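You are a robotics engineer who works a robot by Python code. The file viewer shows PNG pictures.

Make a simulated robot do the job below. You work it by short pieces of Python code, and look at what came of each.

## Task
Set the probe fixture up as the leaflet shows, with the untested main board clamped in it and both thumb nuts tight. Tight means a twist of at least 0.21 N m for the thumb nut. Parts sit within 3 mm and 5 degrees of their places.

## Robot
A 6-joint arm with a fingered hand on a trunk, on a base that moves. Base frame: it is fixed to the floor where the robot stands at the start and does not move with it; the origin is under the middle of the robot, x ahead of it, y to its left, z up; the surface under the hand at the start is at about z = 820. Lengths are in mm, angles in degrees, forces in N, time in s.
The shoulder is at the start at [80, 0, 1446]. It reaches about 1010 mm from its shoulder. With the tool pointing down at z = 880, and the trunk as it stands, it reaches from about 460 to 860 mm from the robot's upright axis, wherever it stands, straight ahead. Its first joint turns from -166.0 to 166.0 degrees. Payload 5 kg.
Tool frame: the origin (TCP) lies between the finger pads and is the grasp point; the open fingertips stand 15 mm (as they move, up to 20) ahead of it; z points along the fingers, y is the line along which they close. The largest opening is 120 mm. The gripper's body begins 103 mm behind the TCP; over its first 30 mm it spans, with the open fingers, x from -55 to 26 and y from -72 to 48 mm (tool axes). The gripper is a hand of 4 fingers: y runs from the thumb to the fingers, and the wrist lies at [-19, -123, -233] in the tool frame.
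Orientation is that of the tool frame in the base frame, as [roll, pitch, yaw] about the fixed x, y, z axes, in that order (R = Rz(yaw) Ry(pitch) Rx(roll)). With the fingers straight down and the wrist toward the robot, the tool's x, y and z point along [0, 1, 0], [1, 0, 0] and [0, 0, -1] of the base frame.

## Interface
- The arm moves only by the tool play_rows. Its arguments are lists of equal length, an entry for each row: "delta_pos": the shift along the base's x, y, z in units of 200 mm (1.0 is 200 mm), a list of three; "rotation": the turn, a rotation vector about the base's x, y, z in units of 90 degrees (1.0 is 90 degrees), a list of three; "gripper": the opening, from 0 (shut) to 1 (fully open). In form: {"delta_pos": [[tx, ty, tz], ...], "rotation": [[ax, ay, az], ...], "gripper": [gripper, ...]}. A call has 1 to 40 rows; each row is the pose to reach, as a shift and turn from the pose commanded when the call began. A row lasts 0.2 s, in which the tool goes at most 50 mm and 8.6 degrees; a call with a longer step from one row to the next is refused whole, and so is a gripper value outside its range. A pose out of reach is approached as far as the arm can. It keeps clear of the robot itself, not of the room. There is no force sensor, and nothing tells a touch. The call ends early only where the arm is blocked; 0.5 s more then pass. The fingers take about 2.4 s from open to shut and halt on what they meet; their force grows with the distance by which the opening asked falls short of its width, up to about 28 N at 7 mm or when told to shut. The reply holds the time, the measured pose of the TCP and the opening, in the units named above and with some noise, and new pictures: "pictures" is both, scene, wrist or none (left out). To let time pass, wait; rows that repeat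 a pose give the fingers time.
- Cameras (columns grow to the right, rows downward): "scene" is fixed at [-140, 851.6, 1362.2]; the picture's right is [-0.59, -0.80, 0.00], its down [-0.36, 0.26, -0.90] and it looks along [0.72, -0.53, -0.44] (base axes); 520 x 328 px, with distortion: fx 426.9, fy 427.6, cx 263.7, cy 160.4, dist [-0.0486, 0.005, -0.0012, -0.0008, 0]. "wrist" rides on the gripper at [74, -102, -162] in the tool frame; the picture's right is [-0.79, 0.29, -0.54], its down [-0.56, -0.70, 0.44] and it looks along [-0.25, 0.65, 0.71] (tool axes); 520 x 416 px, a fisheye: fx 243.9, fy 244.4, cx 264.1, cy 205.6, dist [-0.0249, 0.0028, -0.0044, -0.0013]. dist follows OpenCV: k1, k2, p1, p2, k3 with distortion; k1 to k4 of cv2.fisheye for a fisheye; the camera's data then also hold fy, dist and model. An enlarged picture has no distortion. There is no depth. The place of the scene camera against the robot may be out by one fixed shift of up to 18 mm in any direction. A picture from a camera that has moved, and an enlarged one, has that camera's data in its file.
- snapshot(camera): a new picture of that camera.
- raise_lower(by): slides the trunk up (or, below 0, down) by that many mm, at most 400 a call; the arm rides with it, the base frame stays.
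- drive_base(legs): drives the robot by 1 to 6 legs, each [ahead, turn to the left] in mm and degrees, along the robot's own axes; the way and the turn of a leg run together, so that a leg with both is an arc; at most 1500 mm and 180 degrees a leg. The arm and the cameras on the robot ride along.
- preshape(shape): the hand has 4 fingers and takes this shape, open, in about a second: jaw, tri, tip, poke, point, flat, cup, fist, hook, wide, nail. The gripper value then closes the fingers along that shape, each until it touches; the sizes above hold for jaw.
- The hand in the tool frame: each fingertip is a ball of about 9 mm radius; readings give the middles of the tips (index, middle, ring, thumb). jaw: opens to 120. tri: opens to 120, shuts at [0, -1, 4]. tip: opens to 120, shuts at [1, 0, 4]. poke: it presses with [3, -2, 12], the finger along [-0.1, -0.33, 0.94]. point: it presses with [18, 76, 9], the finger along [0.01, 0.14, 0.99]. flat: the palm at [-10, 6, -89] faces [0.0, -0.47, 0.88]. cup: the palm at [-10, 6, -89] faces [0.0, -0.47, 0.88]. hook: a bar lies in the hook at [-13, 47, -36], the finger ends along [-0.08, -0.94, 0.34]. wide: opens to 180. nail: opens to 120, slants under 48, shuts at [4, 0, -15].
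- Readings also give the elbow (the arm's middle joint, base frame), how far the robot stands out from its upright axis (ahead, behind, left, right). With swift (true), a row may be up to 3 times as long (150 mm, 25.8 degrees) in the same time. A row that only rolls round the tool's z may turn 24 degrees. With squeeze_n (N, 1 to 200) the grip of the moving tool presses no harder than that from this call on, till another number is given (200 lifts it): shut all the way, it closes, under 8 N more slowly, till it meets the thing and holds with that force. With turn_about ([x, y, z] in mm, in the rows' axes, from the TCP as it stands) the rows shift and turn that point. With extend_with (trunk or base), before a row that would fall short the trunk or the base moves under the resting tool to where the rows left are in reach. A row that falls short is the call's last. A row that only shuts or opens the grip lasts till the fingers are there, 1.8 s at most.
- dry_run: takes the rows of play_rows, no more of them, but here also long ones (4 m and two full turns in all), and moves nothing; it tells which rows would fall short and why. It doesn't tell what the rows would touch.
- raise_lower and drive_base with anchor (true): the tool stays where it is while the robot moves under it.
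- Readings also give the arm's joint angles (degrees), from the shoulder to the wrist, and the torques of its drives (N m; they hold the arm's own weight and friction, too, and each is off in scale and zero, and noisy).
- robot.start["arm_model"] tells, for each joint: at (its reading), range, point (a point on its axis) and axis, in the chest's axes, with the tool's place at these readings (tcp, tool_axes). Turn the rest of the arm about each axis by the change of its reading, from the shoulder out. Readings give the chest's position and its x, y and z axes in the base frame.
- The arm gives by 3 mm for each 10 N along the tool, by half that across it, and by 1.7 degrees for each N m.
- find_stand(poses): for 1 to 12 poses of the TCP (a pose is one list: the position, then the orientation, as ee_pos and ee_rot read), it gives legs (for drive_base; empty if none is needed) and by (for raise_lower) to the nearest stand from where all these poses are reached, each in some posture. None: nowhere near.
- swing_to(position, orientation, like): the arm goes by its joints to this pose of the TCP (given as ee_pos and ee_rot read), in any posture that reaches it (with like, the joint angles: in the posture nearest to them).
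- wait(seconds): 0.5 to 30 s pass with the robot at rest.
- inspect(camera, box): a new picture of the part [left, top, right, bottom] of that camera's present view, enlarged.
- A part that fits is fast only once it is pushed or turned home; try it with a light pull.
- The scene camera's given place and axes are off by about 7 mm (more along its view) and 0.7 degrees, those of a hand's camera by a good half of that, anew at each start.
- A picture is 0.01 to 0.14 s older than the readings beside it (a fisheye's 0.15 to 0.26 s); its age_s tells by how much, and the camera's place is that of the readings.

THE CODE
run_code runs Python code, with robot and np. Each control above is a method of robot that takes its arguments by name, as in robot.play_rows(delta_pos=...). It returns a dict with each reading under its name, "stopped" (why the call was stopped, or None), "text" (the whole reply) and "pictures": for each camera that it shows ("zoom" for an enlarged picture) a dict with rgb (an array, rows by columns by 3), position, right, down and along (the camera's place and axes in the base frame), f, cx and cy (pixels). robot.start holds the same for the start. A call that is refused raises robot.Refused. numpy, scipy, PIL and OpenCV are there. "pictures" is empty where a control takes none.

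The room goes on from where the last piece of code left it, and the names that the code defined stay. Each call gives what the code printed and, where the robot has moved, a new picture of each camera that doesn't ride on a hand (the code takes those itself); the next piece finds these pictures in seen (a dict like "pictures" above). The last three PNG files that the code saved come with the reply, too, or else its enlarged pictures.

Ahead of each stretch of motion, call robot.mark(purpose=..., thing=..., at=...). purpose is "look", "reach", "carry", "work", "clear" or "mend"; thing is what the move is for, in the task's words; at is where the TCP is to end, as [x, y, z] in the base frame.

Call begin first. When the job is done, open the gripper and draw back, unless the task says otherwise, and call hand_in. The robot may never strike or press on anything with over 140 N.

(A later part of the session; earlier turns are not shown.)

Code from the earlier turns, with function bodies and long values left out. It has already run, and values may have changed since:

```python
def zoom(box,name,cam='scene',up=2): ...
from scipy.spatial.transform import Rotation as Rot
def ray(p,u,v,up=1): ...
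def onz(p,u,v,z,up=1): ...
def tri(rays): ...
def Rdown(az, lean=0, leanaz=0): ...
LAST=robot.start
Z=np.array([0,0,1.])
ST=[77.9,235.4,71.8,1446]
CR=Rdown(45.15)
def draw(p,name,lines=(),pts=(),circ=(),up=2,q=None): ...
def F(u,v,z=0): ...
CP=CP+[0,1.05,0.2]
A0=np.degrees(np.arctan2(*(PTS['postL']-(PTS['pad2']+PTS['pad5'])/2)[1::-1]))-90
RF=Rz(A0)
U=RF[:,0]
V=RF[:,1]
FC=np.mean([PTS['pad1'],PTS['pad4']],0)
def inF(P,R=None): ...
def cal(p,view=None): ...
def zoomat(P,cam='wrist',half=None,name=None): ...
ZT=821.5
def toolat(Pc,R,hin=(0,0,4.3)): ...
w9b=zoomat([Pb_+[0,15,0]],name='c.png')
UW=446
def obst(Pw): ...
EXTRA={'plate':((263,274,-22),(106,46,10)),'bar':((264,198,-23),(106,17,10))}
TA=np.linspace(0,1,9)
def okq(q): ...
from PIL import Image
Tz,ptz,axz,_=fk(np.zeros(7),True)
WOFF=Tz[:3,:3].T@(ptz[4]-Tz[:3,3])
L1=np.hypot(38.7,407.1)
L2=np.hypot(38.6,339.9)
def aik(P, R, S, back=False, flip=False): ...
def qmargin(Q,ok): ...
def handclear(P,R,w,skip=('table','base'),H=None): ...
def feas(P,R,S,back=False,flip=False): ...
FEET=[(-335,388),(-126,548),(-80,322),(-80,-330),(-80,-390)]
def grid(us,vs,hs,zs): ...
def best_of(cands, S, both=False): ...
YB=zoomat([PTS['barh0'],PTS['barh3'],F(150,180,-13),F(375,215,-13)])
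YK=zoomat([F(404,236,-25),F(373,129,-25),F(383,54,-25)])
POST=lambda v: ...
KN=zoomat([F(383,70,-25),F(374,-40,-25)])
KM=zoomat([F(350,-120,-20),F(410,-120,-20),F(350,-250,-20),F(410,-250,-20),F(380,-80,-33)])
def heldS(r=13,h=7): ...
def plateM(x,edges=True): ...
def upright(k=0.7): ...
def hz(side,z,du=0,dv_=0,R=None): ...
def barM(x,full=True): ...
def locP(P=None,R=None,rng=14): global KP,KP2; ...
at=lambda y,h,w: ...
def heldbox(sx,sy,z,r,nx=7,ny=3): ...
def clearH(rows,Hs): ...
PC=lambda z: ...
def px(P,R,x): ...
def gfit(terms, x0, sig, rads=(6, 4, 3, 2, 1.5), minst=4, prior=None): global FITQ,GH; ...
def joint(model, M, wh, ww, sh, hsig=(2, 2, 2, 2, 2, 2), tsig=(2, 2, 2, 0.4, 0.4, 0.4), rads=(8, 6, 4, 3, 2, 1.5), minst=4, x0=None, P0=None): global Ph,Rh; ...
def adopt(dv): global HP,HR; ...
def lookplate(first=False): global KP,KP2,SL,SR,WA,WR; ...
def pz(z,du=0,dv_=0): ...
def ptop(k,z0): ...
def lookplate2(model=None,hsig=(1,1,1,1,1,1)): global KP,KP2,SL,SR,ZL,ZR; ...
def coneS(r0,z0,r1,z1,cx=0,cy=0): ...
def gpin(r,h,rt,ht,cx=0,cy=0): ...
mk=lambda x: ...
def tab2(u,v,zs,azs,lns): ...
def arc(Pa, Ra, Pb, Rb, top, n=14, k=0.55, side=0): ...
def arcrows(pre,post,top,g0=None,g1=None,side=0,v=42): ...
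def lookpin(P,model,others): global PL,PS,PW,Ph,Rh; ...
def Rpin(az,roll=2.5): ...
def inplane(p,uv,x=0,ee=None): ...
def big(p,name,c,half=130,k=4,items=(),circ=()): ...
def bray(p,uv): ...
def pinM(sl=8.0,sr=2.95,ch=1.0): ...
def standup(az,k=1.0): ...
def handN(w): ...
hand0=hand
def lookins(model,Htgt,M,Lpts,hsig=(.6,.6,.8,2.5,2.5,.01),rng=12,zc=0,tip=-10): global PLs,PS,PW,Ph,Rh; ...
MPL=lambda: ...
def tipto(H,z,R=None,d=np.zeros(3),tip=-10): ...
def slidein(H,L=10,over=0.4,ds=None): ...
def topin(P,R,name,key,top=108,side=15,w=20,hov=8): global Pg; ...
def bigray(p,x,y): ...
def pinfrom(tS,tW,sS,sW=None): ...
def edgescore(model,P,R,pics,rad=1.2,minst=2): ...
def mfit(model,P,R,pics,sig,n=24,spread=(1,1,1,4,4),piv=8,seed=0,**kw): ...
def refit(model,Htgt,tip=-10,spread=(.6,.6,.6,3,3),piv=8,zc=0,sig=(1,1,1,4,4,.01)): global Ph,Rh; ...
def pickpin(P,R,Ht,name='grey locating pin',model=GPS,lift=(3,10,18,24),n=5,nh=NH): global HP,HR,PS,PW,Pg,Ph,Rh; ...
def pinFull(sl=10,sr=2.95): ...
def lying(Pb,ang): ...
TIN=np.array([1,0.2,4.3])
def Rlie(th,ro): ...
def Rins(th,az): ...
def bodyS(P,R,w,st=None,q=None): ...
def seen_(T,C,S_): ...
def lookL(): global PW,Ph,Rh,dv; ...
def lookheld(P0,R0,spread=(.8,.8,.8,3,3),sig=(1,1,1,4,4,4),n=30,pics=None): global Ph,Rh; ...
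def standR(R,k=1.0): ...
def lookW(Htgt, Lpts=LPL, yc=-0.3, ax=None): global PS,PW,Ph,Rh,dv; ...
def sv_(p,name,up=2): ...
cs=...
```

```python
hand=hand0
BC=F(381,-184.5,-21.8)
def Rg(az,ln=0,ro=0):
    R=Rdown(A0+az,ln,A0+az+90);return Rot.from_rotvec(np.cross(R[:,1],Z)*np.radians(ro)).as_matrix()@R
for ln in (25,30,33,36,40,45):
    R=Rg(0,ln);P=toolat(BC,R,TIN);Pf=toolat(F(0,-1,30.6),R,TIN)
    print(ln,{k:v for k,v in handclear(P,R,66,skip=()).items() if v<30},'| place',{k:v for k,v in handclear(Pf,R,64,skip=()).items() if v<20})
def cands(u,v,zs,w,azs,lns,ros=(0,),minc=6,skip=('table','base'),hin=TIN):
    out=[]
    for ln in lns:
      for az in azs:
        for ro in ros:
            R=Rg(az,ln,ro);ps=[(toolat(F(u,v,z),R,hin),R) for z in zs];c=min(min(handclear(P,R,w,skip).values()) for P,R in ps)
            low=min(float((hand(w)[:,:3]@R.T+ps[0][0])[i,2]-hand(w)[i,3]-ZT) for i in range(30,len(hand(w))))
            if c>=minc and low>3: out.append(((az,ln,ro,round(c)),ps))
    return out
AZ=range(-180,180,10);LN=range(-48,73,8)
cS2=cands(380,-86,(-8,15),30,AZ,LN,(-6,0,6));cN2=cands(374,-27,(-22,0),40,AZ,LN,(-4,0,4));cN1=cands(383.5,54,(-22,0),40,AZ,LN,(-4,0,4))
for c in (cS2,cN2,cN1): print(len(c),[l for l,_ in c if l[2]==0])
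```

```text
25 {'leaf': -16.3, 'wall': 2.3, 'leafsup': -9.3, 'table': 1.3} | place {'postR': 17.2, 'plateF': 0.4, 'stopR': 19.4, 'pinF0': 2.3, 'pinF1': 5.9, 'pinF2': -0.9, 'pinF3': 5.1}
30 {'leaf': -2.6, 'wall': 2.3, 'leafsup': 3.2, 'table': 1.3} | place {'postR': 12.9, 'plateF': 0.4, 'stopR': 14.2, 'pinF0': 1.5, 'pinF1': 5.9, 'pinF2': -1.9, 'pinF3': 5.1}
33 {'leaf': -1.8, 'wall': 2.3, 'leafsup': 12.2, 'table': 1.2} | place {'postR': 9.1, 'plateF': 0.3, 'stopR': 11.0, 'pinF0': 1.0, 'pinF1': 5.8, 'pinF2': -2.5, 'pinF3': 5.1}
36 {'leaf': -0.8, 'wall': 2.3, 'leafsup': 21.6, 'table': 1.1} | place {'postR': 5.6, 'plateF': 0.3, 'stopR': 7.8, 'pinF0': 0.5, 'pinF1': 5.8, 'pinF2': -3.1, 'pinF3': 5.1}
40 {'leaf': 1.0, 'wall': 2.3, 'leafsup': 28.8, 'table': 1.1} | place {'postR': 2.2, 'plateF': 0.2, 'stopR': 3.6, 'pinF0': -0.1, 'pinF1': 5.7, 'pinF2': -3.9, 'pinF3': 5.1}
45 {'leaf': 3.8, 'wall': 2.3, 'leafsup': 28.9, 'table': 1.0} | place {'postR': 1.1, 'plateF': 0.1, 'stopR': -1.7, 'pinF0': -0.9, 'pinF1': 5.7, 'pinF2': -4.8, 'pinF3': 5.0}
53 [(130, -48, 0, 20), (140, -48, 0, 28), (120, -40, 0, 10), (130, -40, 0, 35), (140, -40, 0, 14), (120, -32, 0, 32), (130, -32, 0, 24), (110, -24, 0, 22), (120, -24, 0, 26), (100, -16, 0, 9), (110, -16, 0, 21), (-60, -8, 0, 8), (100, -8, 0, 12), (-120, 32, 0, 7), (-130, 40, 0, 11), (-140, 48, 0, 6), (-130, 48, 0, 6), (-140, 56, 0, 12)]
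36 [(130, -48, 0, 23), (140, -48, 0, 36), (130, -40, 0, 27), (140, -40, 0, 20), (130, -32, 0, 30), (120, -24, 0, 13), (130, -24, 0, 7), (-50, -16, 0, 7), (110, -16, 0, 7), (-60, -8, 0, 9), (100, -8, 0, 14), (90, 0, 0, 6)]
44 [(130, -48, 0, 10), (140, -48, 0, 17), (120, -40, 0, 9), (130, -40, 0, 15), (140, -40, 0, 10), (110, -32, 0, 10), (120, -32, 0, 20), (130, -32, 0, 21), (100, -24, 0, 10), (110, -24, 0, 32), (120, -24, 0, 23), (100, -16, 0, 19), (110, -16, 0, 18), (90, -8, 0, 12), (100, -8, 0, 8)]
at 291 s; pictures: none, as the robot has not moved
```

```python
Gd,S=grid(range(-620,-149,30),range(-900,331,40),range(-90,121,15),(1380,1440,1500,1555));print(len(S))
Rb=Rg(0,34);Pb=toolat(BC,Rb,TIN)
way=[Pb,Pb+25*Z,Pb+40*Z-90*V,Pb+70*Z-180*V,Pb+100*Z-180*V-200*U]
mB=np.min([feas(P,Rb,S) for P in way],0);Pf=toolat(F(0,-1,30.6),Rb,TIN);mP=np.min([feas(P,Rb,S) for P in (Pf,Pf+60*Z)],0)
mS2,iS2=best_of(cS2,S);mN2,iN2=best_of(cN2,S);mN1,iN1=best_of(cN1,S)
def top(m,n=12,ex=()):
    for i in np.argsort(-m)[:n]: print(Gd[i],round(m[i],1),[round(float(e[i]),1) if e.dtype.kind=='f' else int(e[i]) for e in ex])
def region(m,th=3):
    k=m>th
    for v in np.unique(Gd[k,1]): j=k&(Gd[:,1]==v);print('  v',v,'u',Gd[j,0].min(),Gd[j,0].max(),'h',Gd[j,2].min(),Gd[j,2].max(),'z',Gd[j,3].min(),Gd[j,3].max(),'best',m[j].max().round(1))
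for nm,m in (('board pick+place',np.minimum(mB,mP)),('sleeve2',mS2),('nut2',mN2),('nut1',mN1)): print(nm);region(m)
```

```text
15988
board pick+place
  v -860.0 u -230.0 -230.0 h 75.0 75.0 z 1380.0 1380.0 best 4.0
  v -820.0 u -290.0 -200.0 h 30.0 90.0 z 1380.0 1440.0 best 5.8
  v -780.0 u -320.0 -200.0 h 0.0 90.0 z 1380.0 1500.0 best 5.8
  v -740.0 u -350.0 -170.0 h -30.0 90.0 z 1380.0 1500.0 best 5.8
  v -700.0 u -380.0 -230.0 h -30.0 90.0 z 1380.0 1500.0 best 5.8
  v -660.0 u -380.0 -290.0 h -30.0 105.0 z 1380.0 1500.0 best 5.8
  v -620.0 u -410.0 -350.0 h -30.0 90.0 z 1380.0 1440.0 best 5.8
  v -580.0 u -410.0 -380.0 h -45.0 75.0 z 1380.0 1440.0 best 5.8
  v -540.0 u -440.0 -380.0 h -45.0 90.0 z 1380.0 1440.0 best 5.8
  v -500.0 u -440.0 -410.0 h -45.0 75.0 z 1380.0 1440.0 best 5.8
  v -460.0 u -440.0 -410.0 h -60.0 75.0 z 1380.0 1440.0 best 5.8
  v -420.0 u -470.0 -440.0 h -45.0 60.0 z 1380.0 1380.0 best 5.8
  v -380.0 u -470.0 -440.0 h -45.0 45.0 z 1380.0 1440.0 best 5.8
  v -340.0 u -470.0 -440.0 h -45.0 30.0 z 1380.0 1440.0 best 5.8
  v -300.0 u -470.0 -440.0 h -45.0 0.0 z 1380.0 1440.0 best 5.2
  v -260.0 u -440.0 -410.0 h -75.0 -30.0 z 1380.0 1440.0 best 4.6
  v -220.0 u -410.0 -410.0 h -75.0 -75.0 z 1380.0 1380.0 best 3.4
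sleeve2
  v -820.0 u -170.0 -170.0 h 30.0 30.0 z 1380.0 1380.0 best 4.7
  v -780.0 u -200.0 -170.0 h 0.0 45.0 z 1380.0 1380.0 best 15.2
  v -740.0 u -230.0 -170.0 h -30.0 60.0 z 1380.0 1440.0 best 15.3
  v -700.0 u -260.0 -230.0 h 0.0 75.0 z 1380.0 1380.0 best 12.3
  v -660.0 u -290.0 -290.0 h 30.0 30.0 z 1380.0 1380.0 best 4.7
nut2
  v -20.0 u -260.0 -230.0 h 15.0 45.0 z 1555.0 1555.0 best 3.9
nut1
  v -20.0 u -260.0 -230.0 h -60.0 -30.0 z 1555.0 1555.0 best 4.3
  v 20.0 u -260.0 -230.0 h -60.0 45.0 z 1555.0 1555.0 best 4.3
at 291 s; pictures: none, as the robot has not moved
```

```python
print(LAST['text'][-900:])
hand=handN;p=robot.inspect(camera='scene',box=[290,60,520,300])['pictures']['zoom'];S_=bodyS(CP,CR,20);Q,ok,el,sh,Wr=aik(CP,CR,[ST]);el=el[0];sh=sh[0]
Hn=hand(20);ci=[(CP+CR@np.array([76,-112,-177]),28),(Wr,46),(CP+CR@np.array([-19,-91,-194]),42),(CP+CR@np.array([-19,-60,-155]),38)]+[(el*(1-t)+Wr*t,78*(1-t)+48*t) for t in (0,.25,.5,.75)]
draw(p,'a.png',lines=[np.array([sh,el,Wr])],circ=ci,up=2);hand=hand0
p=zoomat([CP+CR@np.array([76,-112,-177])],'scene');draw(p,'b.png',circ=ci[:1],pts=[CP+CR@np.array([74,-102,-162])])
print(inF(el),inF(Wr),LAST['elbow'] if 'elbow' in LAST else LAST.keys())
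```

```text
time_s: 290.8
ee_pos: [377.3, 278.5, 871.8]
ee_rot: [-177.3, -7.5, 105.6]
gripper_width: 20.9
shape: nail
fingertips: [[3.6, 18.9, -14.3], [-11.3, -3.9, -58.0], [-33.1, -7.8, -66.7], [2.8, -19.6, -17.0]]
joint angles: [110.8, -21.6, 0.0, 128.0, 28.8, -86.2, -40.8]
joint torques: [-1.81, 4.57, 0.75, 10.72, 1.14, 0.53, 0.11]
elbow: [-3.8, 372.9, 1048.8]
joints allow a turn about the tool's z of: [100.0, -50.0]
trunk travel left (down, up): [-720.0, 120.0]
robot x, y, heading: [78.1, 235.6, 80.1]
stands out: [296.0, 296.0, 338.0, 359.0]
chest position: [77.2, 235.5, 1439.9]
chest axes: [[0.175, 0.9846, 0.0], [-0.9846, 0.175, 0.0], [0.0, 0.0, 1.0]]
uvz [-407.73  149.75  193.9 ] uvz [-136.26  -50.54  250.58] [-3.8, 372.9, 1048.8]
at 291 s; pictures: a.png, b.png
```

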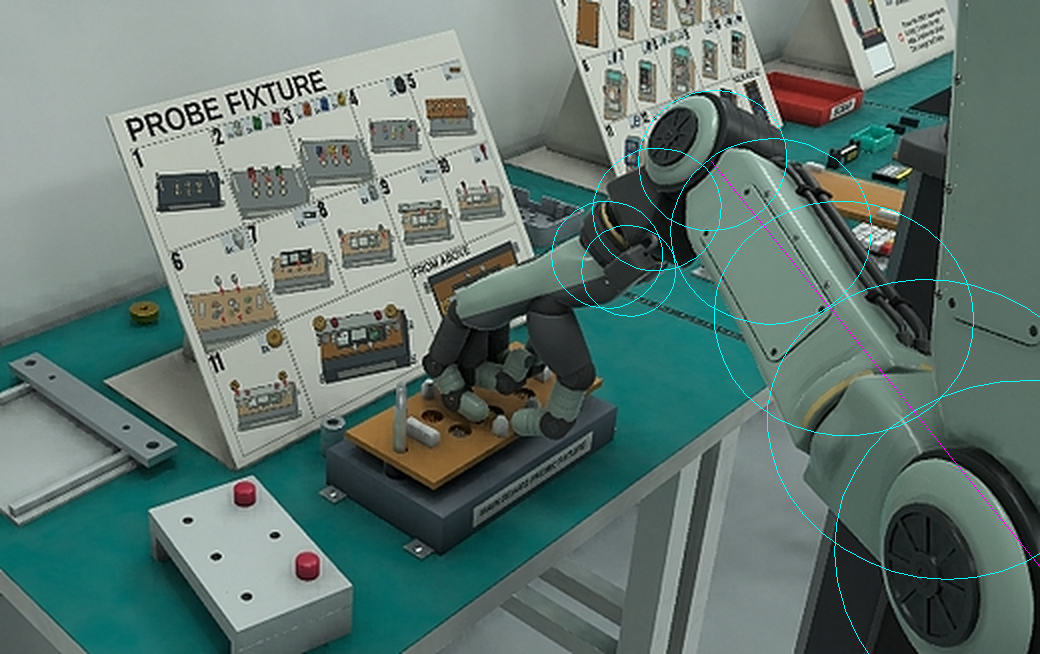

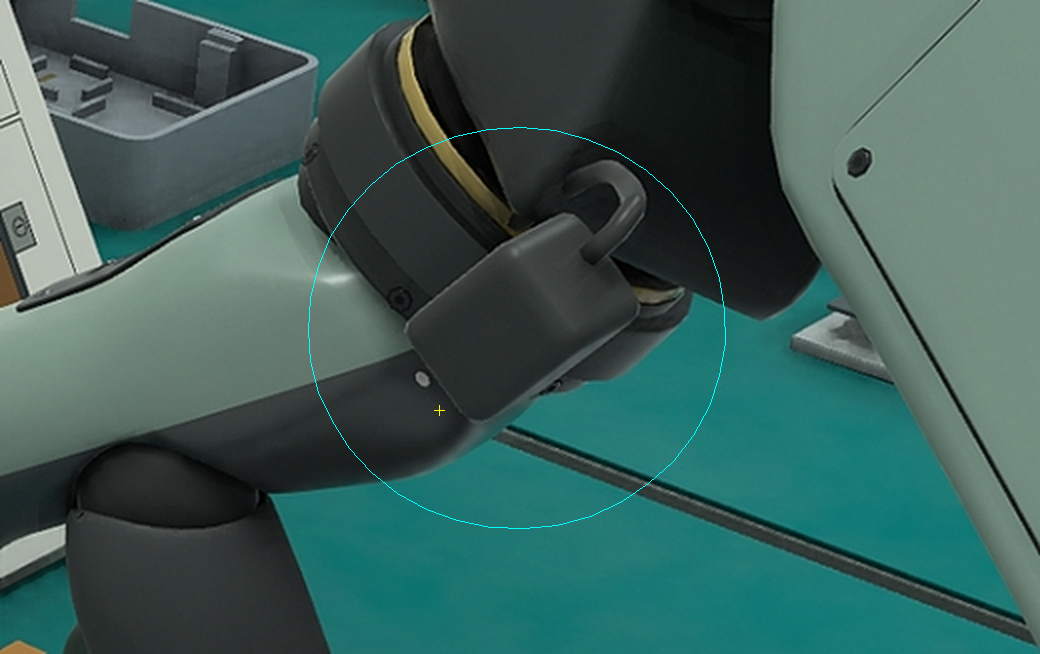

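```python
def hand1(w):
    H=hand0(w).copy();H[-5:]=[[78,-110,-172,17],[78,-110,-172,17],[78,-110,-172,17],[72,-118,-190,8],[50,-112,-195,8]];return H
hand=hand1
def armclear(el,sh,Wr):
    A=np.concatenate([el[:,None]*(1-TA)[None,:,None]+Wr[None,None]*TA[None,:,None],(el*0.7+sh*0.3)[:,None]],1);rad=np.r_[70*(1-TA)+40*TA,75]
    o=obst(A.reshape(-1,3));return np.min([(o[k].reshape(len(el),-1)-rad).min(1) for k in('leaf','wall','leafsup','postL','postR','table','leaf2','rack')],0)
TA=np.linspace(0,1,21)
def grid(us,vs,hs,zs,rb=325):
    Gd=np.array([(u,v,h,z) for u in us for v in vs for h in hs for z in zs],float)
    ok=np.min([np.hypot(Gd[:,0]-a,Gd[:,1]-b) for a,b in FEET],0)>rb
    h=np.radians(Gd[:,2]);colu=np.max([Gd[:,0]+x*np.cos(h)-y*np.sin(h) for x in(-65,-200) for y in(-95,95)],0);ok&=(colu<-150)&(Gd[:,0]<-130)
    Gd=Gd[ok];S=np.c_[FC[:2]+Gd[:,:1]*U[:2]+Gd[:,1:2]*V[:2],Gd[:,2]+A0,Gd[:,3]];return Gd,S
cS2=cands(380,-86,(-8,15),28,AZ,range(-48,49,6),(-12,-6,0,6,12),minc=8);cN2=cands(374,-27,(-22,0),38,AZ,range(-48,49,6),(-4,0,4),minc=8);cN1=cands(383.5,54,(-22,0),38,AZ,range(-48,49,6),(-4,0,4),minc=8)
Gd,S=grid(range(-420,-139,20),range(-260,121,20),range(-90,91,15),(1500,1558));print(len(S),len(cS2),len(cN2),len(cN1))
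mS2,iS2=best_of(cS2,S);mN2,iN2=best_of(cN2,S);mN1,iN1=best_of(cN1,S)
for nm,m,ii,c in (('sleeve2',mS2,iS2,cS2),('nut2',mN2,iN2,cN2),('nut1',mN1,iN1,cN1)):
    print(nm);region(m,2)
    for i in np.argsort(-m)[:4]: print('   ',Gd[i],m[i].round(1),c[ii[i]][0],aik(*c[ii[i]][1][0],S[i:i+1])[0][0].round())
for ln in (34,38,42,46):
    Rb=Rg(0,ln);Pb=toolat(BC,Rb,TIN);way=[Pb,Pb+25*Z,Pb+40*Z-90*V,Pb+70*Z-180*V,Pb+100*Z-180*V-200*U]
    m0=feas(Pb,Rb,S);mB=np.min([feas(P,Rb,S) for P in way],0);print('board',ln,{k:v for k,v in handclear(Pb,Rb,62,skip=()).items() if v<30});region(m0,2);print(' with way');region(mB,2)
```

```text
2796 120 57 68
sleeve2
  v -100.0 u -340.0 -320.0 h -15.0 30.0 z 1500.0 1558.0 best 3.7
  v -80.0 u -360.0 -300.0 h -60.0 45.0 z 1500.0 1558.0 best 4.8
  v -60.0 u -340.0 -280.0 h -75.0 60.0 z 1500.0 1558.0 best 7.6
  v -40.0 u -340.0 -240.0 h -45.0 75.0 z 1500.0 1558.0 best 9.9
  v -20.0 u -340.0 -180.0 h -75.0 90.0 z 1500.0 1558.0 best 11.7
  v 0.0 u -340.0 -180.0 h -60.0 90.0 z 1500.0 1558.0 best 11.0
  v 20.0 u -340.0 -220.0 h -75.0 75.0 z 1500.0 1558.0 best 12.8
  v 40.0 u -340.0 -260.0 h -90.0 45.0 z 1500.0 1558.0 best 11.4
  v 60.0 u -340.0 -280.0 h -60.0 30.0 z 1500.0 1558.0 best 9.2
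    [-220.   20.   45. 1558.] 12.8 (110, -12, -12, 24) [  69.   41.    0.   26.   25.  -79. -147.]
    [-220.  -20.   60. 1558.] 11.7 (90, -6, -12, 9) [  80.   41.    0.   26.   26.  -73. -122.]
    [-240.   20.   30. 1558.] 11.7 (90, -6, -12, 9) [  52.   39.    0.   30.   26.  -75. -122.]
    [-260.   40.    0. 1558.] 11.4 (90, -6, -12, 9) [  20.   39.    0.   29.   26.  -74. -121.]
nut2
  v -100.0 u -320.0 -320.0 h 15.0 15.0 z 1500.0 1500.0 best 2.2
  v -80.0 u -300.0 -300.0 h -30.0 -30.0 z 1500.0 1500.0 best 2.1
  v -60.0 u -300.0 -280.0 h -30.0 0.0 z 1500.0 1558.0 best 2.8
  v -40.0 u -300.0 -240.0 h -60.0 45.0 z 1500.0 1558.0 best 8.1
  v -20.0 u -300.0 -200.0 h -60.0 60.0 z 1500.0 1558.0 best 8.5
  v 0.0 u -300.0 -200.0 h -60.0 60.0 z 1500.0 1558.0 best 8.8
  v 20.0 u -280.0 -220.0 h -60.0 45.0 z 1500.0 1558.0 best 7.2
  v 40.0 u -300.0 -260.0 h -30.0 15.0 z 1500.0 1558.0 best 4.9
  v 60.0 u -280.0 -280.0 h 0.0 0.0 z 1500.0 1500.0 best 3.0
    [-240.    0.  -45. 1558.] 8.8 (100, -6, -4, 12) [ -37.   42.   -0.   19.   35.  -70. -125.]
    [-220.  -20.   45. 1558.] 8.5 (100, -6, -4, 12) [  62.   42.    0.   19.   33.  -75. -132.]
    [-260.  -40.    0. 1558.] 8.1 (100, -6, -4, 12) [   9.   41.    0.   21.   35.  -72. -126.]
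    [-260.  -40.  -15. 1558.] 7.8 (100, -6, -4, 12) [  -8.   41.   -0.   21.   35.  -71. -124.]
nut1
  v -100.0 u -320.0 -320.0 h 0.0 0.0 z 1500.0 1500.0 best 2.3
  v -80.0 u -320.0 -320.0 h 15.0 15.0 z 1500.0 1500.0 best 3.3
  v -60.0 u -280.0 -280.0 h -45.0 45.0 z 1500.0 1558.0 best 5.6
  v -40.0 u -320.0 -240.0 h -75.0 75.0 z 1500.0 1558.0 best 6.9
  v -20.0 u -300.0 -180.0 h -60.0 60.0 z 1500.0 1558.0 best 7.2
  v 0.0 u -320.0 -140.0 h -60.0 60.0 z 1500.0 1558.0 best 7.3
  v 20.0 u -300.0 -220.0 h -60.0 60.0 z 1500.0 1558.0 best 7.5
  v 40.0 u -300.0 -260.0 h -30.0 60.0 z 1500.0 1558.0 best 4.5
  v 60.0 u -280.0 -280.0 h -45.0 15.0 z 1500.0 1558.0 best 3.3
    [-220.   20.   45. 1558.] 7.5 (120, -18, -4, 10) [  59.   41.    0.   19.   35.  -77. -154.]
    [-240.   20.   45. 1558.] 7.3 (90, -6, -4, 17) [  58.   42.    0.   18.   36.  -68. -122.]
    [-260.    0.   30. 1558.] 7.3 (90, -6, -4, 17) [  39.   42.    0.   18.   37.  -66. -119.]
    [-260.  -20.    0. 1558.] 7.2 (120, -18, -4, 10) [   5.   42.    0.   18.   39.  -72. -148.]
board 34 {'leaf': 9.2, 'wall': 2.9, 'leafsup': 22.7, 'table': 1.2}
  v -200.0 u -380.0 -380.0 h -15.0 0.0 z 1500.0 1500.0 best 5.4
  v -160.0 u -360.0 -360.0 h -45.0 15.0 z 1500.0 1500.0 best 5.3
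  v -140.0 u -360.0 -360.0 h -30.0 0.0 z 1500.0 1500.0 best 3.8
  v -120.0 u -360.0 -340.0 h -45.0 -15.0 z 1500.0 1500.0 best 3.5
  v -100.0 u -340.0 -320.0 h -60.0 -45.0 z 1500.0 1500.0 best 3.2
  v -80.0 u -320.0 -300.0 h -75.0 -60.0 z 1500.0 1500.0 best 2.8
  v -60.0 u -320.0 -280.0 h -90.0 -60.0 z 1500.0 1500.0 best 2.4
 with way
board 38 {'leaf': 11.1, 'wall': 2.9, 'table': 1.1}
  v -160.0 u -360.0 -360.0 h -15.0 -15.0 z 1500.0 1500.0 best 8.0
  v -120.0 u -340.0 -340.0 h -30.0 0.0 z 1500.0 1500.0 best 7.6
  v -100.0 u -320.0 -320.0 h -60.0 0.0 z 1500.0 1500.0 best 7.2
  v -80.0 u -320.0 -300.0 h -60.0 15.0 z 1500.0 1500.0 best 6.8
  v -60.0 u -320.0 -280.0 h -75.0 0.0 z 1500.0 1500.0 best 6.5
  v -40.0 u -300.0 -240.0 h -90.0 -15.0 z 1500.0 1558.0 best 6.2
  v -20.0 u -300.0 -200.0 h -75.0 -30.0 z 1500.0 1558.0 best 4.2
  v 0.0 u -280.0 -240.0 h -75.0 -45.0 z 1500.0 1500.0 best 4.0
  v 20.0 u -260.0 -240.0 h -75.0 -60.0 z 1500.0 1500.0 best 2.1
 with way
  v -40.0 u -240.0 -240.0 h -60.0 -60.0 z 1500.0 1500.0 best 2.8
board 42 {'leaf': 13.4, 'wall': 2.9, 'table': 1.0}
  v -100.0 u -320.0 -320.0 h -30.0 -15.0 z 1500.0 1500.0 best 10.4
  v -80.0 u -300.0 -300.0 h -45.0 0.0 z 1500.0 1500.0 best 9.8
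  v -60.0 u -300.0 -280.0 h -60.0 0.0 z 1500.0 1500.0 best 9.4
  v -40.0 u -280.0 -240.0 h -75.0 15.0 z 1500.0 1500.0 best 9.1
  v -20.0 u -280.0 -180.0 h -75.0 0.0 z 1500.0 1558.0 best 7.2
  v 0.0 u -260.0 -180.0 h -75.0 -15.0 z 1500.0 1558.0 best 7.1
  v 20.0 u -240.0 -220.0 h -60.0 -45.0 z 1500.0 1500.0 best 4.9
 with way
board 46 {'leaf': 16.2, 'wall': 2.9, 'table': 1.0}
  v -60.0 u -280.0 -280.0 h -45.0 -15.0 z 1500.0 1500.0 best 10.5
  v -40.0 u -260.0 -240.0 h -75.0 0.0 z 1500.0 1500.0 best 11.6
  v -20.0 u -240.0 -180.0 h -60.0 0.0 z 1500.0 1558.0 best 9.3
  v 0.0 u -240.0 -160.0 h -60.0 0.0 z 1500.0 1558.0 best 7.5
  v 20.0 u -220.0 -220.0 h -60.0 -15.0 z 1500.0 1500.0 best 7.2
 with way
at 291 s; pictures: none, as the robot has not moved
```

```python
w=robot.snapshot(camera='wrist')['pictures']['wrist'];FL=lambda u,v,z=0:np.r_[F(u,v)[:2],z]
bs=np.array([[ST[0]+296*np.cos(t),ST[1]+296*np.sin(t),z] for z in (150,) for t in np.linspace(0,2*np.pi,60)])
draw(w,'a.png',lines=[bs,np.array([FL(-80,-330,z) for z in np.linspace(0,780,20)]),np.array([FL(-80,322,z) for z in np.linspace(0,780,20)])],up=2)
p1=zoomat([FL(-80,-330,0),FL(-80,-330,450)],name='b.png');p2=zoomat([FL(-80,322,0),FL(-80,322,400)],name='c.png');LG=(w,p1,p2)
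```

```text
at 291 s; pictures: a.png, b.png, c.png
```

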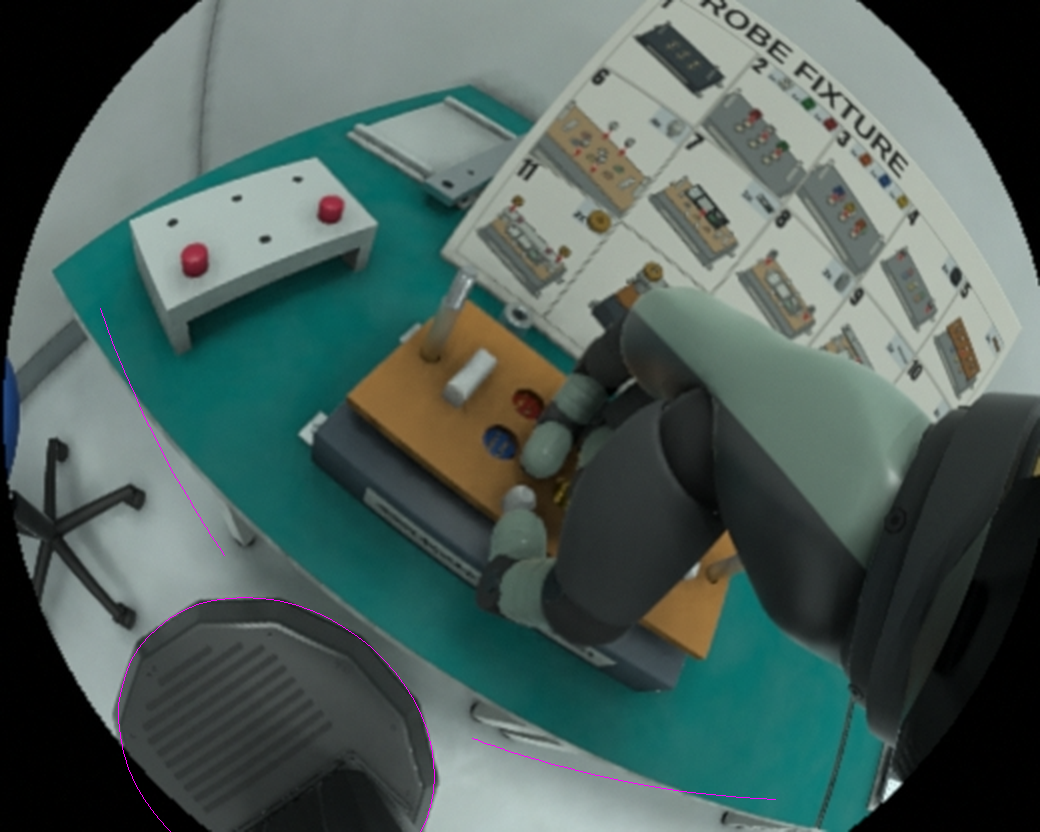

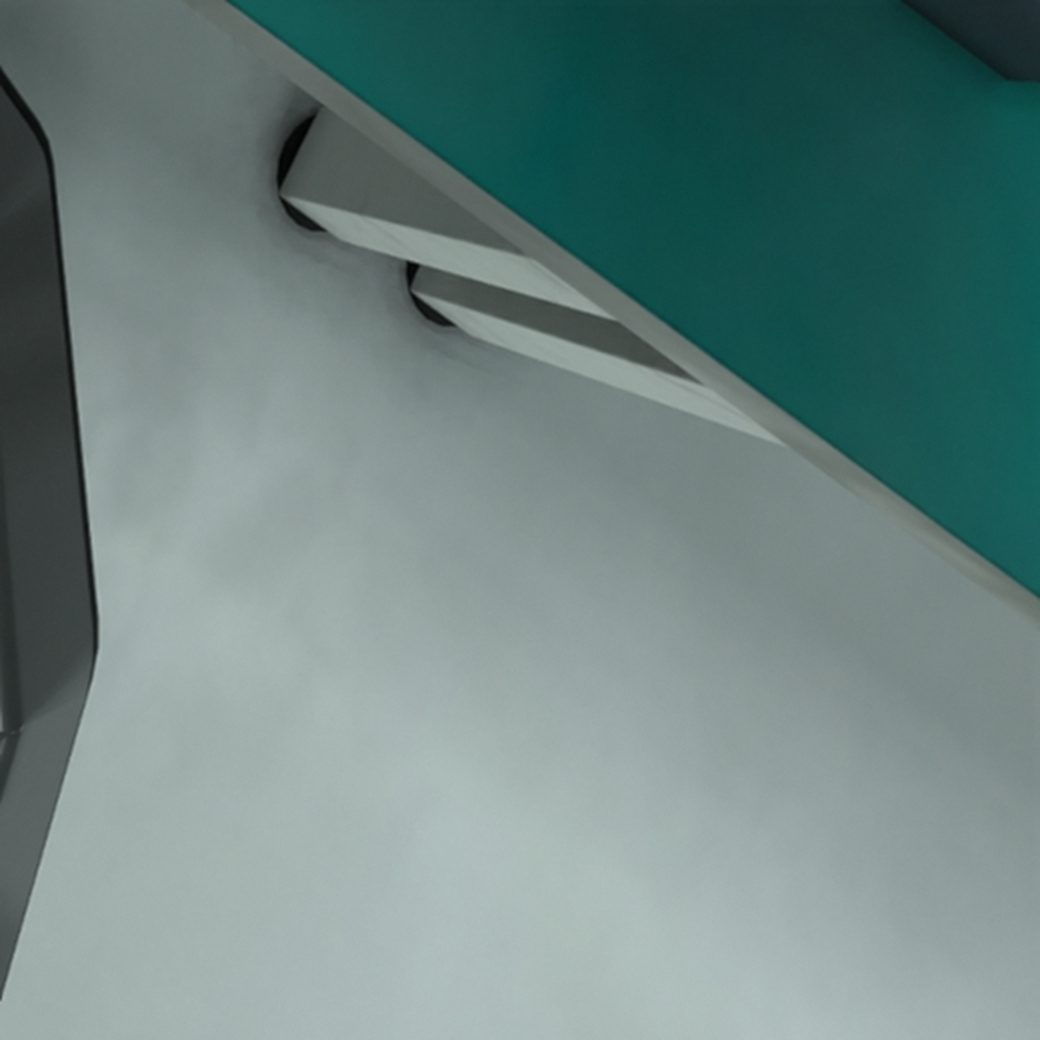

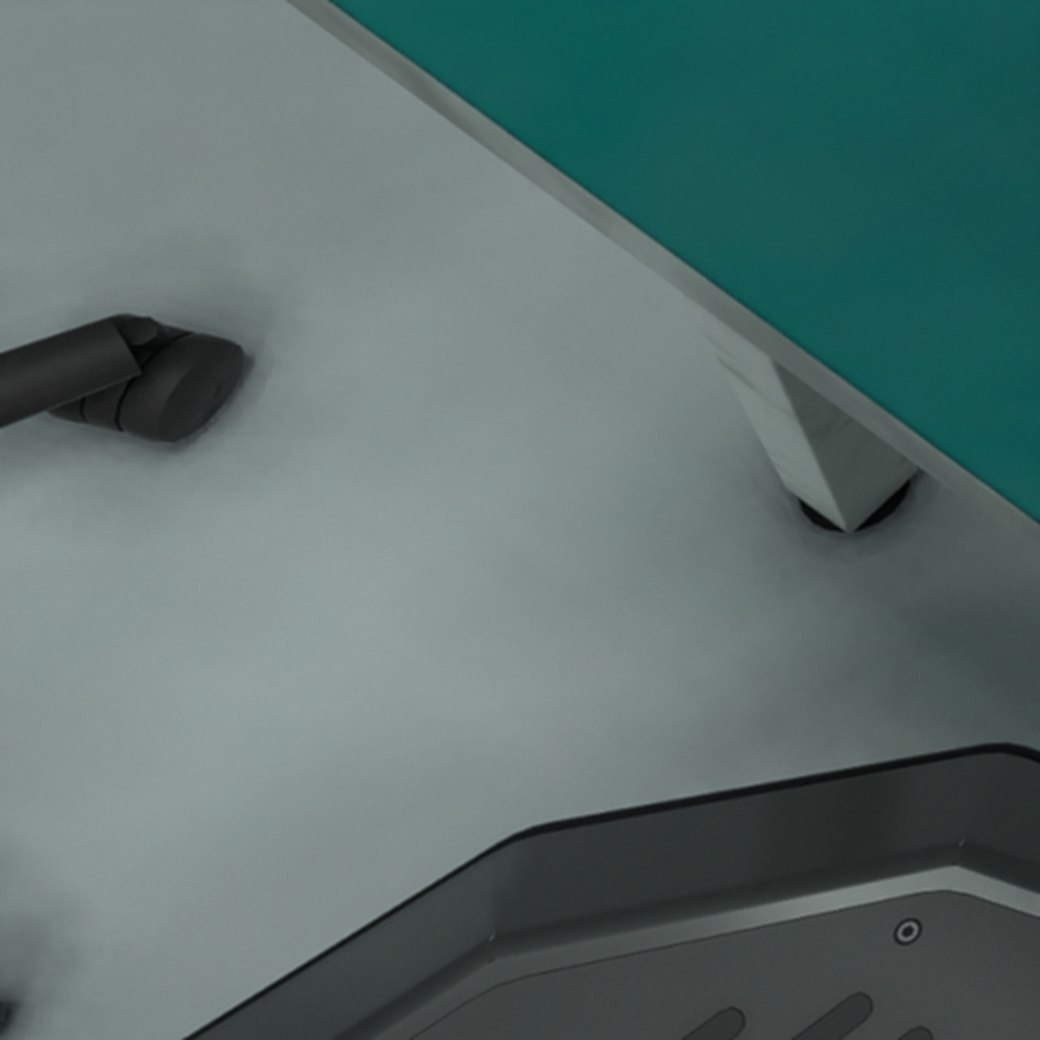

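```python
for zf in (15,30):
    print('z',zf)
    for nm,p,uv in (('R corner',p1,(280,194)),('R front right',p1,(328,231)),('R inner back',p1,(319,110)),('N corner',p1,(412,290)),('L corner',p2,(848,531)),('L front left',p2,(790,490)),('L inner back',p2,(921,472))):
        print('  ',nm,inF(onz(cal(p),*uv,zf,2)))
for zb in (60,100,140,180):
    print(zb,[np.linalg.norm((onz(cal(p),*uv,zb,2))[:2]-ST[:2]).round() for p,uv in ((p1,(50,145)),(p1,(97,645)),(p2,(530,827)),(p2,(1005,745)))])
print(inF(np.r_[ST[:2],0]))
ps=zoom([330,230,460,328],'a.png')
```

```text
z 15
   R corner uvz [ -35.77 -295.66 -839.79]
   R front right uvz [ -36.41 -325.2  -839.79]
   R inner back uvz [   1.65 -294.59 -839.79]
   N corner uvz [ -35.67 -375.89 -839.79]
   L corner uvz [ -34.98  296.94 -839.79]
   L front left uvz [ -35.42  331.59 -839.79]
   L inner back uvz [   3.87  293.3  -839.79]
z 30
   R corner uvz [ -37.27 -290.68 -824.79]
   R front right uvz [ -37.9  -319.79 -824.79]
   R inner back uvz [  -0.39 -289.63 -824.79]
   N corner uvz [ -37.17 -369.76 -824.79]
   L corner uvz [ -36.49  293.37 -824.79]
   L front left uvz [ -36.92  327.52 -824.79]
   L inner back uvz [   1.8   289.79 -824.79]
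60 [np.float64(319.0), np.float64(331.0), np.float64(319.0), np.float64(310.0)]
100 [np.float64(312.0), np.float64(320.0), np.float64(311.0), np.float64(305.0)]
140 [np.float64(305.0), np.float64(308.0), np.float64(304.0), np.float64(301.0)]
180 [np.float64(298.0), np.float64(297.0), np.float64(297.0), np.float64(296.0)]
uvz [-338.13    5.39 -854.79]
at 291 s; pictures: a.png
```

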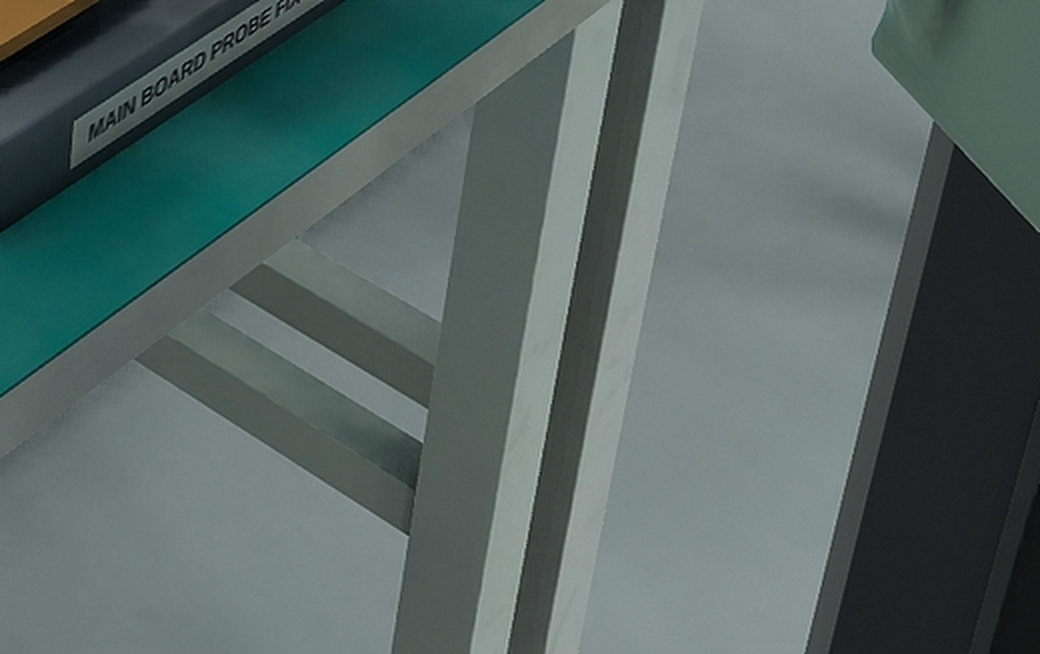

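```python
FEET=[(-335,398),(-126,558),(-35,296),(-36,-294),(-36,-372)]
print(EXTRA)
Gd,S=grid(range(-360,-179,20),range(-160,81,20),range(-75,91,15),(1440,1500,1530,1558),rb=322);print(len(S))
sv=EXTRA.pop('sleeve1')
cS1=cands(84,80,(-8,40),28,AZ,(-16,-8,0,8,16),(0,),minc=8,skip=('table',));EXTRA['sleeve1']=sv
cPL=cands(0,92,(50,110),28,AZ,(-12,),(-8,),minc=6,skip=('table','base','postL'));cPR=cands(0,-92,(50,110),28,AZ,(-12,),(-8,),minc=6,skip=('table','base','postR'))
cPL0=cands(0,92,(50,110),28,AZ,(0,),(0,),minc=6,skip=('table','base','postL'));cPR0=cands(0,-92,(50,110),28,AZ,(0,),(0,),minc=6,skip=('table','base','postR'))
T={}
for ln in (38,42):
    Rb=Rg(0,ln);Pb=toolat(BC,Rb,TIN);T['B%d'%ln]=np.min([feas(P,Rb,S) for P in (Pb,Pb+25*Z)],0)
Rb=Rg(0,36);Pf=toolat(F(0,2,30.6),Rb,TIN);T['Bpl']=np.min([feas(P,Rb,S) for P in (Pf,Pf+70*Z)],0)
for k,c in (('S2',cS2),('N2',cN2),('N1',cN1),('S1',cS1),('PL',cPL),('PR',cPR),('PL0',cPL0),('PR0',cPR0)): T[k]=best_of(c,S)[0]
Rk=Rg(-89);T['bar']=np.min([feas(toolat(F(264.5,198,z),Rk),Rk,S) for z in (-17,40)],0)
Rk=Rg(0);T['barpl']=np.min([feas(toolat(F(0,0,z),Rk),Rk,S) for z in (57,95)],0)
keys=[tuple(g[:3]) for g in Gd];uk=sorted(set(keys));idx={k:i for i,k in enumerate(uk)};ii=np.array([idx[k] for k in keys])
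TM={}
for k,m in T.items(): a=np.full(len(uk),-99.);np.maximum.at(a,ii,m);TM[k]=a
sc=np.min([TM[k] for k in('B38','S2','N2','N1')],0);print(list(TM))
for i in np.argsort(-sc)[:25]: print(np.array(uk[i]).astype(int),' '.join('%s %d'%(k,TM[k][i]) for k in TM))
print();sc=np.min([TM[k] for k in('B42','Bpl','S2')],0)
for i in np.argsort(-sc)[:12]: print(np.array(uk[i]).astype(int),' '.join('%s %d'%(k,TM[k][i]) for k in TM))
```

```text
{'bar': ((264, 198, -23), (106, 17, 10)), 'sleeve1': ((84, 80, -15), (10, 10, 18)), 'stand': ((263, 252, -27), (88, 70, 6)), 'plateF': ((0, 0, 10), (45, 105, 10)), 'stopL': ((0, 68, 25), (15, 4.5, 6)), 'stopR': ((0, -68, 25), (15, 4.5, 6)), 'pin4': ((np.float64(45.26669313513798), np.float64(205.7000977878044), np.float64(13.788849692754411)), (6, 6, 7)), 'pin5': ((np.float64(-42.47123574794957), np.float64(225.75142780120427), np.float64(13.788849692754411)), (6, 6, 7)), 'pinF0': ((np.float64(36.72808845856259), np.float64(-20.91031014863416), np.float64(27.119743131424343)), (6, 6, 7)), 'pinF1': ((36.8, 19.1, 27), (6, 6, 7)), 'pinF2': ((-36.5, -20.7, 27), (6, 6, 7)), 'pinF3': ((-36.8, 19.1, 27), (6, 6, 7))}
3272
['B38', 'B42', 'Bpl', 'S2', 'N2', 'N1', 'S1', 'PL', 'PR', 'PL0', 'PR0', 'bar', 'barpl']
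[-260  -20  -45] B38 3 B42 5 Bpl -49 S2 4 N2 3 N1 5 S1 14 PL 19 PR 15 PL0 19 PR0 16 bar 3 barpl 15
[-240  -20  -60] B38 3 B42 5 Bpl -49 S2 3 N2 4 N1 3 S1 36 PL 20 PR 15 PL0 22 PR0 14 bar 4 barpl 16
[-280  -60  -15] B38 3 B42 5 Bpl -49 S2 4 N2 2 N1 5 S1 12 PL 19 PR -4 PL0 19 PR0 -4 bar 4 barpl -49
[-260  -40  -45] B38 3 B42 6 Bpl -49 S2 3 N2 2 N1 6 S1 16 PL 20 PR 15 PL0 23 PR0 15 bar 5 barpl 16
[-240    0  -75] B38 2 B42 7 Bpl -49 S2 2 N2 2 N1 4 S1 37 PL 20 PR 16 PL0 22 PR0 15 bar 4 barpl 14
[-300  -80    0] B38 2 B42 7 Bpl -49 S2 2 N2 3 N1 5 S1 14 PL 12 PR -4 PL0 20 PR0 -1 bar 6 barpl -49
[-260  -40  -30] B38 2 B42 4 Bpl -49 S2 2 N2 5 N1 3 S1 12 PL 18 PR -3 PL0 18 PR0 15 bar 7 barpl 15
[-260    0  -60] B38 2 B42 3 Bpl -49 S2 3 N2 4 N1 4 S1 38 PL 19 PR 16 PL0 22 PR0 16 bar 5 barpl 16
[-240    0  -60] B38 2 B42 5 Bpl -49 S2 5 N2 2 N1 3 S1 36 PL 19 PR 14 PL0 20 PR0 15 bar 8 barpl 15
[-280  -80  -15] B38 3 B42 6 Bpl -49 S2 3 N2 2 N1 5 S1 12 PL 21 PR -4 PL0 21 PR0 -3 bar 5 barpl 16
[-260  -20  -30] B38 2 B42 4 Bpl -49 S2 4 N2 2 N1 3 S1 11 PL 18 PR -4 PL0 17 PR0 14 bar 6 barpl 14
[-260  -60  -45] B38 4 B42 8 Bpl -49 S2 2 N2 2 N1 4 S1 37 PL 21 PR 15 PL0 24 PR0 16 bar -3 barpl 17
[-240   20  -45] B38 1 B42 3 Bpl -49 S2 6 N2 7 N1 6 S1 10 PL 15 PR 5 PL0 14 PR0 15 bar 9 barpl 14
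[-240  -20  -45] B38 1 B42 6 Bpl -49 S2 1 N2 7 N1 6 S1 14 PL 18 PR 13 PL0 19 PR0 15 bar 6 barpl 15
[-280  -80    0] B38 2 B42 5 Bpl -49 S2 4 N2 1 N1 3 S1 12 PL 19 PR -49 PL0 19 PR0 -3 bar 4 barpl -49
[-240  -40  -60] B38 3 B42 8 Bpl -49 S2 1 N2 5 N1 4 S1 37 PL 20 PR 14 PL0 23 PR0 15 bar 5 barpl 10
[-260  -20  -60] B38 2 B42 7 Bpl -49 S2 1 N2 2 N1 5 S1 38 PL 21 PR 16 PL0 22 PR0 16 bar 7 barpl 16
[-220    0  -60] B38 1 B42 5 Bpl -49 S2 2 N2 5 N1 6 S1 34 PL 17 PR 14 PL0 20 PR0 14 bar 5 barpl 14
[-260  -40  -15] B38 1 B42 3 Bpl -49 S2 3 N2 7 N1 6 S1 8 PL 17 PR -49 PL0 17 PR0 -49 bar 10 barpl -49
[-240  -20  -75] B38 4 B42 7 Bpl -49 S2 2 N2 1 N1 5 S1 34 PL 21 PR 16 PL0 23 PR0 13 bar -2 barpl 6
[-240    0  -45] B38 1 B42 3 Bpl -49 S2 3 N2 8 N1 6 S1 12 PL 17 PR 14 PL0 14 PR0 14 bar 10 barpl 14
[-260  -60   15] B38 1 B42 3 Bpl 20 S2 5 N2 6 N1 6 S1 9 PL -2 PR 14 PL0 -1 PR0 16 bar 9 barpl -49
[-260  -20  -15] B38 1 B42 3 Bpl -49 S2 5 N2 5 N1 6 S1 8 PL 16 PR -49 PL0 17 PR0 -4 bar 9 barpl -49
[-260  -60  -15] B38 1 B42 6 Bpl -49 S2 1 N2 6 N1 6 S1 9 PL 18 PR -49 PL0 18 PR0 -49 bar 6 barpl 15
[-260  -60    0] B38 1 B42 3 Bpl 24 S2 3 N2 6 N1 6 S1 9 PL 17 PR -49 PL0 17 PR0 -4 bar 10 barpl -49

[-280  -80   15] B38 1 B42 5 Bpl 26 S2 5 N2 4 N1 4 S1 12 PL 1 PR -2 PL0 1 PR0 18 bar 8 barpl -49
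[-320  -40   15] B38 0 B42 4 Bpl 28 S2 4 N2 -3 N1 -2 S1 14 PL 0 PR 2 PL0 1 PR0 21 bar 11 barpl -49
[-300  -80   45] B38 0 B42 4 Bpl 27 S2 4 N2 -3 N1 -1 S1 16 PL 2 PR 18 PL0 5 PR0 21 bar 8 barpl -49
[-240  -40    0] B38 0 B42 3 Bpl 13 S2 4 N2 3 N1 0 S1 7 PL 15 PR -49 PL0 15 PR0 15 bar 6 barpl -49
[-300  -80  -60] B38 6 B42 8 Bpl 15 S2 3 N2 -6 N1 -7 S1 40 PL 27 PR 19 PL0 29 PR0 19 bar -99 barpl 16
[-320  -80   30] B38 0 B42 4 Bpl 29 S2 3 N2 -5 N1 -6 S1 16 PL 1 PR 19 PL0 3 PR0 20 bar 8 barpl -49
[-260  -40   15] B38 -1 B42 3 Bpl 16 S2 7 N2 2 N1 6 S1 8 PL -3 PR 14 PL0 -2 PR0 17 bar 8 barpl -49
[-320  -60   15] B38 0 B42 4 Bpl 28 S2 3 N2 -1 N1 -2 S1 14 PL 1 PR 1 PL0 3 PR0 11 bar 7 barpl -49
[-300 -100   45] B38 0 B42 4 Bpl 28 S2 3 N2 -1 N1 -2 S1 16 PL 2 PR 18 PL0 4 PR0 20 bar 7 barpl -49
[-300  -80   15] B38 2 B42 3 Bpl 27 S2 5 N2 0 N1 0 S1 13 PL 1 PR 0 PL0 2 PR0 3 bar 5 barpl -49
[-260  -60   15] B38 1 B42 3 Bpl 20 S2 5 N2 6 N1 6 S1 9 PL -2 PR 14 PL0 -1 PR0 16 bar 9 barpl -49
[-300  -80   30] B38 0 B42 3 Bpl 28 S2 4 N2 -2 N1 -3 S1 13 PL 0 PR 17 PL0 2 PR0 19 bar 9 barpl -49
at 291 s; pictures: none, as the robot has not moved
```

```python
def hmin(P,R,Hh,skip=('table','base')):
    S_=Hh[:,:3]@R.T+P;o=obst(S_);c={k:float((d-Hh[:,3]).min()) for k,d in o.items() if k not in skip};c['low']=float((S_[30:,2]-Hh[30:,3]).min()-ZT)+6;k=min(c,key=c.get);return c[k],k
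def amin(P,R,S):
    Q,ok,el,sh,Wr=aik(P,R,S);m=qmargin(Q,ok);c=np.full(len(m),-99.);i=m>-5
    if i.any(): c[i]=armclear(el[i],sh[i],Wr)
    return np.minimum(2*m,c)
def scan(u,v,zs,w,azs,lns,ros,S,minc=8):
    Hh=hand(w);out=[]
    for az in azs:
      for ln in lns:
        for ro in ros:
            R=Rg(az,ln,ro);ps=[toolat(F(u,v,z),R,TIN) for z in zs];c=hmin(ps[0],R,Hh)
            if c[0]<minc: continue
            c=min(c,hmin(ps[1],R,Hh))
            if c[0]<minc: continue
            out.append(((az,ln,ro),c,np.minimum(np.min([amin(P,R,S) for P in ps],0),c[0])))
    return out
import time;t0=time.time()
Gd,S=grid(range(-400,-179,40),range(-120,81,40),range(-60,91,30),(1320,1380,1440,1500,1558),rb=322);print(len(S))
SC={}
for nm,(u,v,zs,w,ros) in {'N1':(383.5,54,(-22.5,-5),37,(-4,0,4)),'N2':(374,-27,(-22.5,-5),37,(-4,0,4)),'S2':(380,-86,(-6,12),27,(-10,0,10))}.items():
    o=scan(u,v,zs,w,range(-170,-39,5),range(-28,77,4),ros,S,minc=5);o.sort(key=lambda x:-x[2].max());SC[nm]=o;print(nm,len(o),round(time.time()-t0))
    for g,c,m in o[:8]: print('  ',g,round(c[0]),c[1],round(m.max()),Gd[m.argmax()],int((m>m.max()-2).sum()))
```

```text
730
N1 51 3
   (-140, 48, 0) 11 leafsup 11 [-280.   40.   60. 1320.] 3
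   (-145, 48, -4) 11 wall 10 [-280.   80.   60. 1320.] 1
   (-140, 44, -4) 10 leafsup 10 [-320.   40.   30. 1320.] 9
   (-140, 48, -4) 10 leafsup 10 [-280.   40.   60. 1320.] 4
   (-140, 52, 4) 8 low 8 [-280.   80.   30. 1320.] 3
   (-140, 52, 0) 8 low 8 [-280.   80.   30. 1320.] 4
   (-145, 52, -4) 7 low 7 [-240.    0.   30. 1440.] 3
   (-140, 52, -4) 7 low 7 [-280.   40.   30. 1320.] 9
N2 35 6
   (-60, -8, -4) 17 leaf -10 [-280.   80.   60. 1558.] 1
   (-65, -8, -4) 5 wall -13 [-280.    0.   90. 1500.] 2
   (-55, -16, 0) 8 wall -13 [-240.    0.  -60. 1558.] 1
   (-60, -12, -4) 8 wall -15 [-280.   80.   30. 1558.] 6
   (-55, -12, -4) 10 wall -16 [-280.  -40.  -30. 1558.] 9
   (-50, -12, -4) 8 wall -16 [-280.   80.   60. 1558.] 2
   (-65, -4, -4) 10 leaf -16 [-320.   40.   30. 1558.] 4
   (-65, -8, 0) 10 wall -17 [-280.  -40.  -30. 1558.] 2
S2 104 9
   (-60, -4, -10) 11 wall 11 [-320.  -80.  -30. 1558.] 2
   (-55, -4, -10) 9 wall 9 [-320. -120.  -30. 1558.] 2
   (-65, 0, -10) 12 wall 5 [-320. -120.  -30. 1558.] 2
   (-50, -4, -10) 6 wall 4 [-280.   80.   60. 1558.] 2
   (-55, 0, -10) 6 leaf 2 [-320.  -80.   60. 1558.] 4
   (-75, 4, -10) 7 wall 1 [-320. -120.  -30. 1558.] 2
   (-60, 0, -10) 11 leaf 1 [-280.   80.   60. 1558.] 2
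   (-60, -12, 0) 7 wall -2 [-320. -120.  -30. 1500.] 2
at 291 s; pictures: none, as the robot has not moved
```

```python
FEET=[(-335,398),(-126,558),(-35,296),(-36,-294),(-36,-330),(-36,-372),(-36,-410)]
Gd,S=grid(range(-330,-139,30),range(-840,-599,30),range(0,121,15),(1200,1260,1320,1380,1440),rb=328);print(len(S));t0=time.time()
for nm,(u,v,zs,w,ros) in {'N2':(374,-27,(-22.5,-5),37,(-4,0,4)),'S2':(380,-86,(-6,12),27,(-8,0,8))}.items():
    o=scan(u,v,zs,w,range(90,171,5),range(-72,1,4),ros,S,minc=8);o.sort(key=lambda x:-x[2].max());SC[nm+'R']=o;print(nm,len(o),round(time.time()-t0))
    for g,c,m in o[:8]: print('  ',g,round(c[0]),c[1],round(m.max()),Gd[m.argmax()],int((m>m.max()-3).sum()))
```

```text
1430
N2 175 3
   (140, -52, 4) 35 wall 35 [-150. -780.    0. 1200.] 10
   (145, -56, 0) 32 wall 32 [-180. -780.    0. 1200.] 32
   (145, -56, -4) 37 leafsup 30 [-150. -750.    0. 1200.] 10
   (140, -56, 0) 31 leafsup 30 [-150. -750.    0. 1200.] 10
   (145, -60, -4) 29 low 29 [-180. -810.   15. 1200.] 34
   (140, -48, 4) 27 wall 27 [-150. -810.   15. 1200.] 15
   (140, -56, 4) 27 low 27 [-210. -780.   15. 1200.] 65
   (150, -60, -4) 26 wall 26 [-210. -780.   30. 1200.] 76
S2 199 9
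   (125, -36, 8) 35 wall 35 [-180. -840.   15. 1200.] 74
   (125, -40, 8) 35 leafsup 35 [-210. -840.   15. 1200.] 105
   (120, -32, 8) 38 wall 32 [-150. -780.    0. 1200.] 12
   (135, -44, 0) 31 leafsup 31 [-210. -810.   15. 1200.] 96
   (130, -44, 8) 31 leafsup 31 [-300. -750.   30. 1200.] 310
   (120, -36, 8) 37 leafsup 31 [-150. -780.    0. 1200.] 13
   (135, -40, 0) 30 wall 30 [-180. -840.   15. 1200.] 60
   (130, -40, 8) 29 wall 29 [-300. -720.   15. 1200.] 254
at 291 s; pictures: none, as the robot has not moved
```

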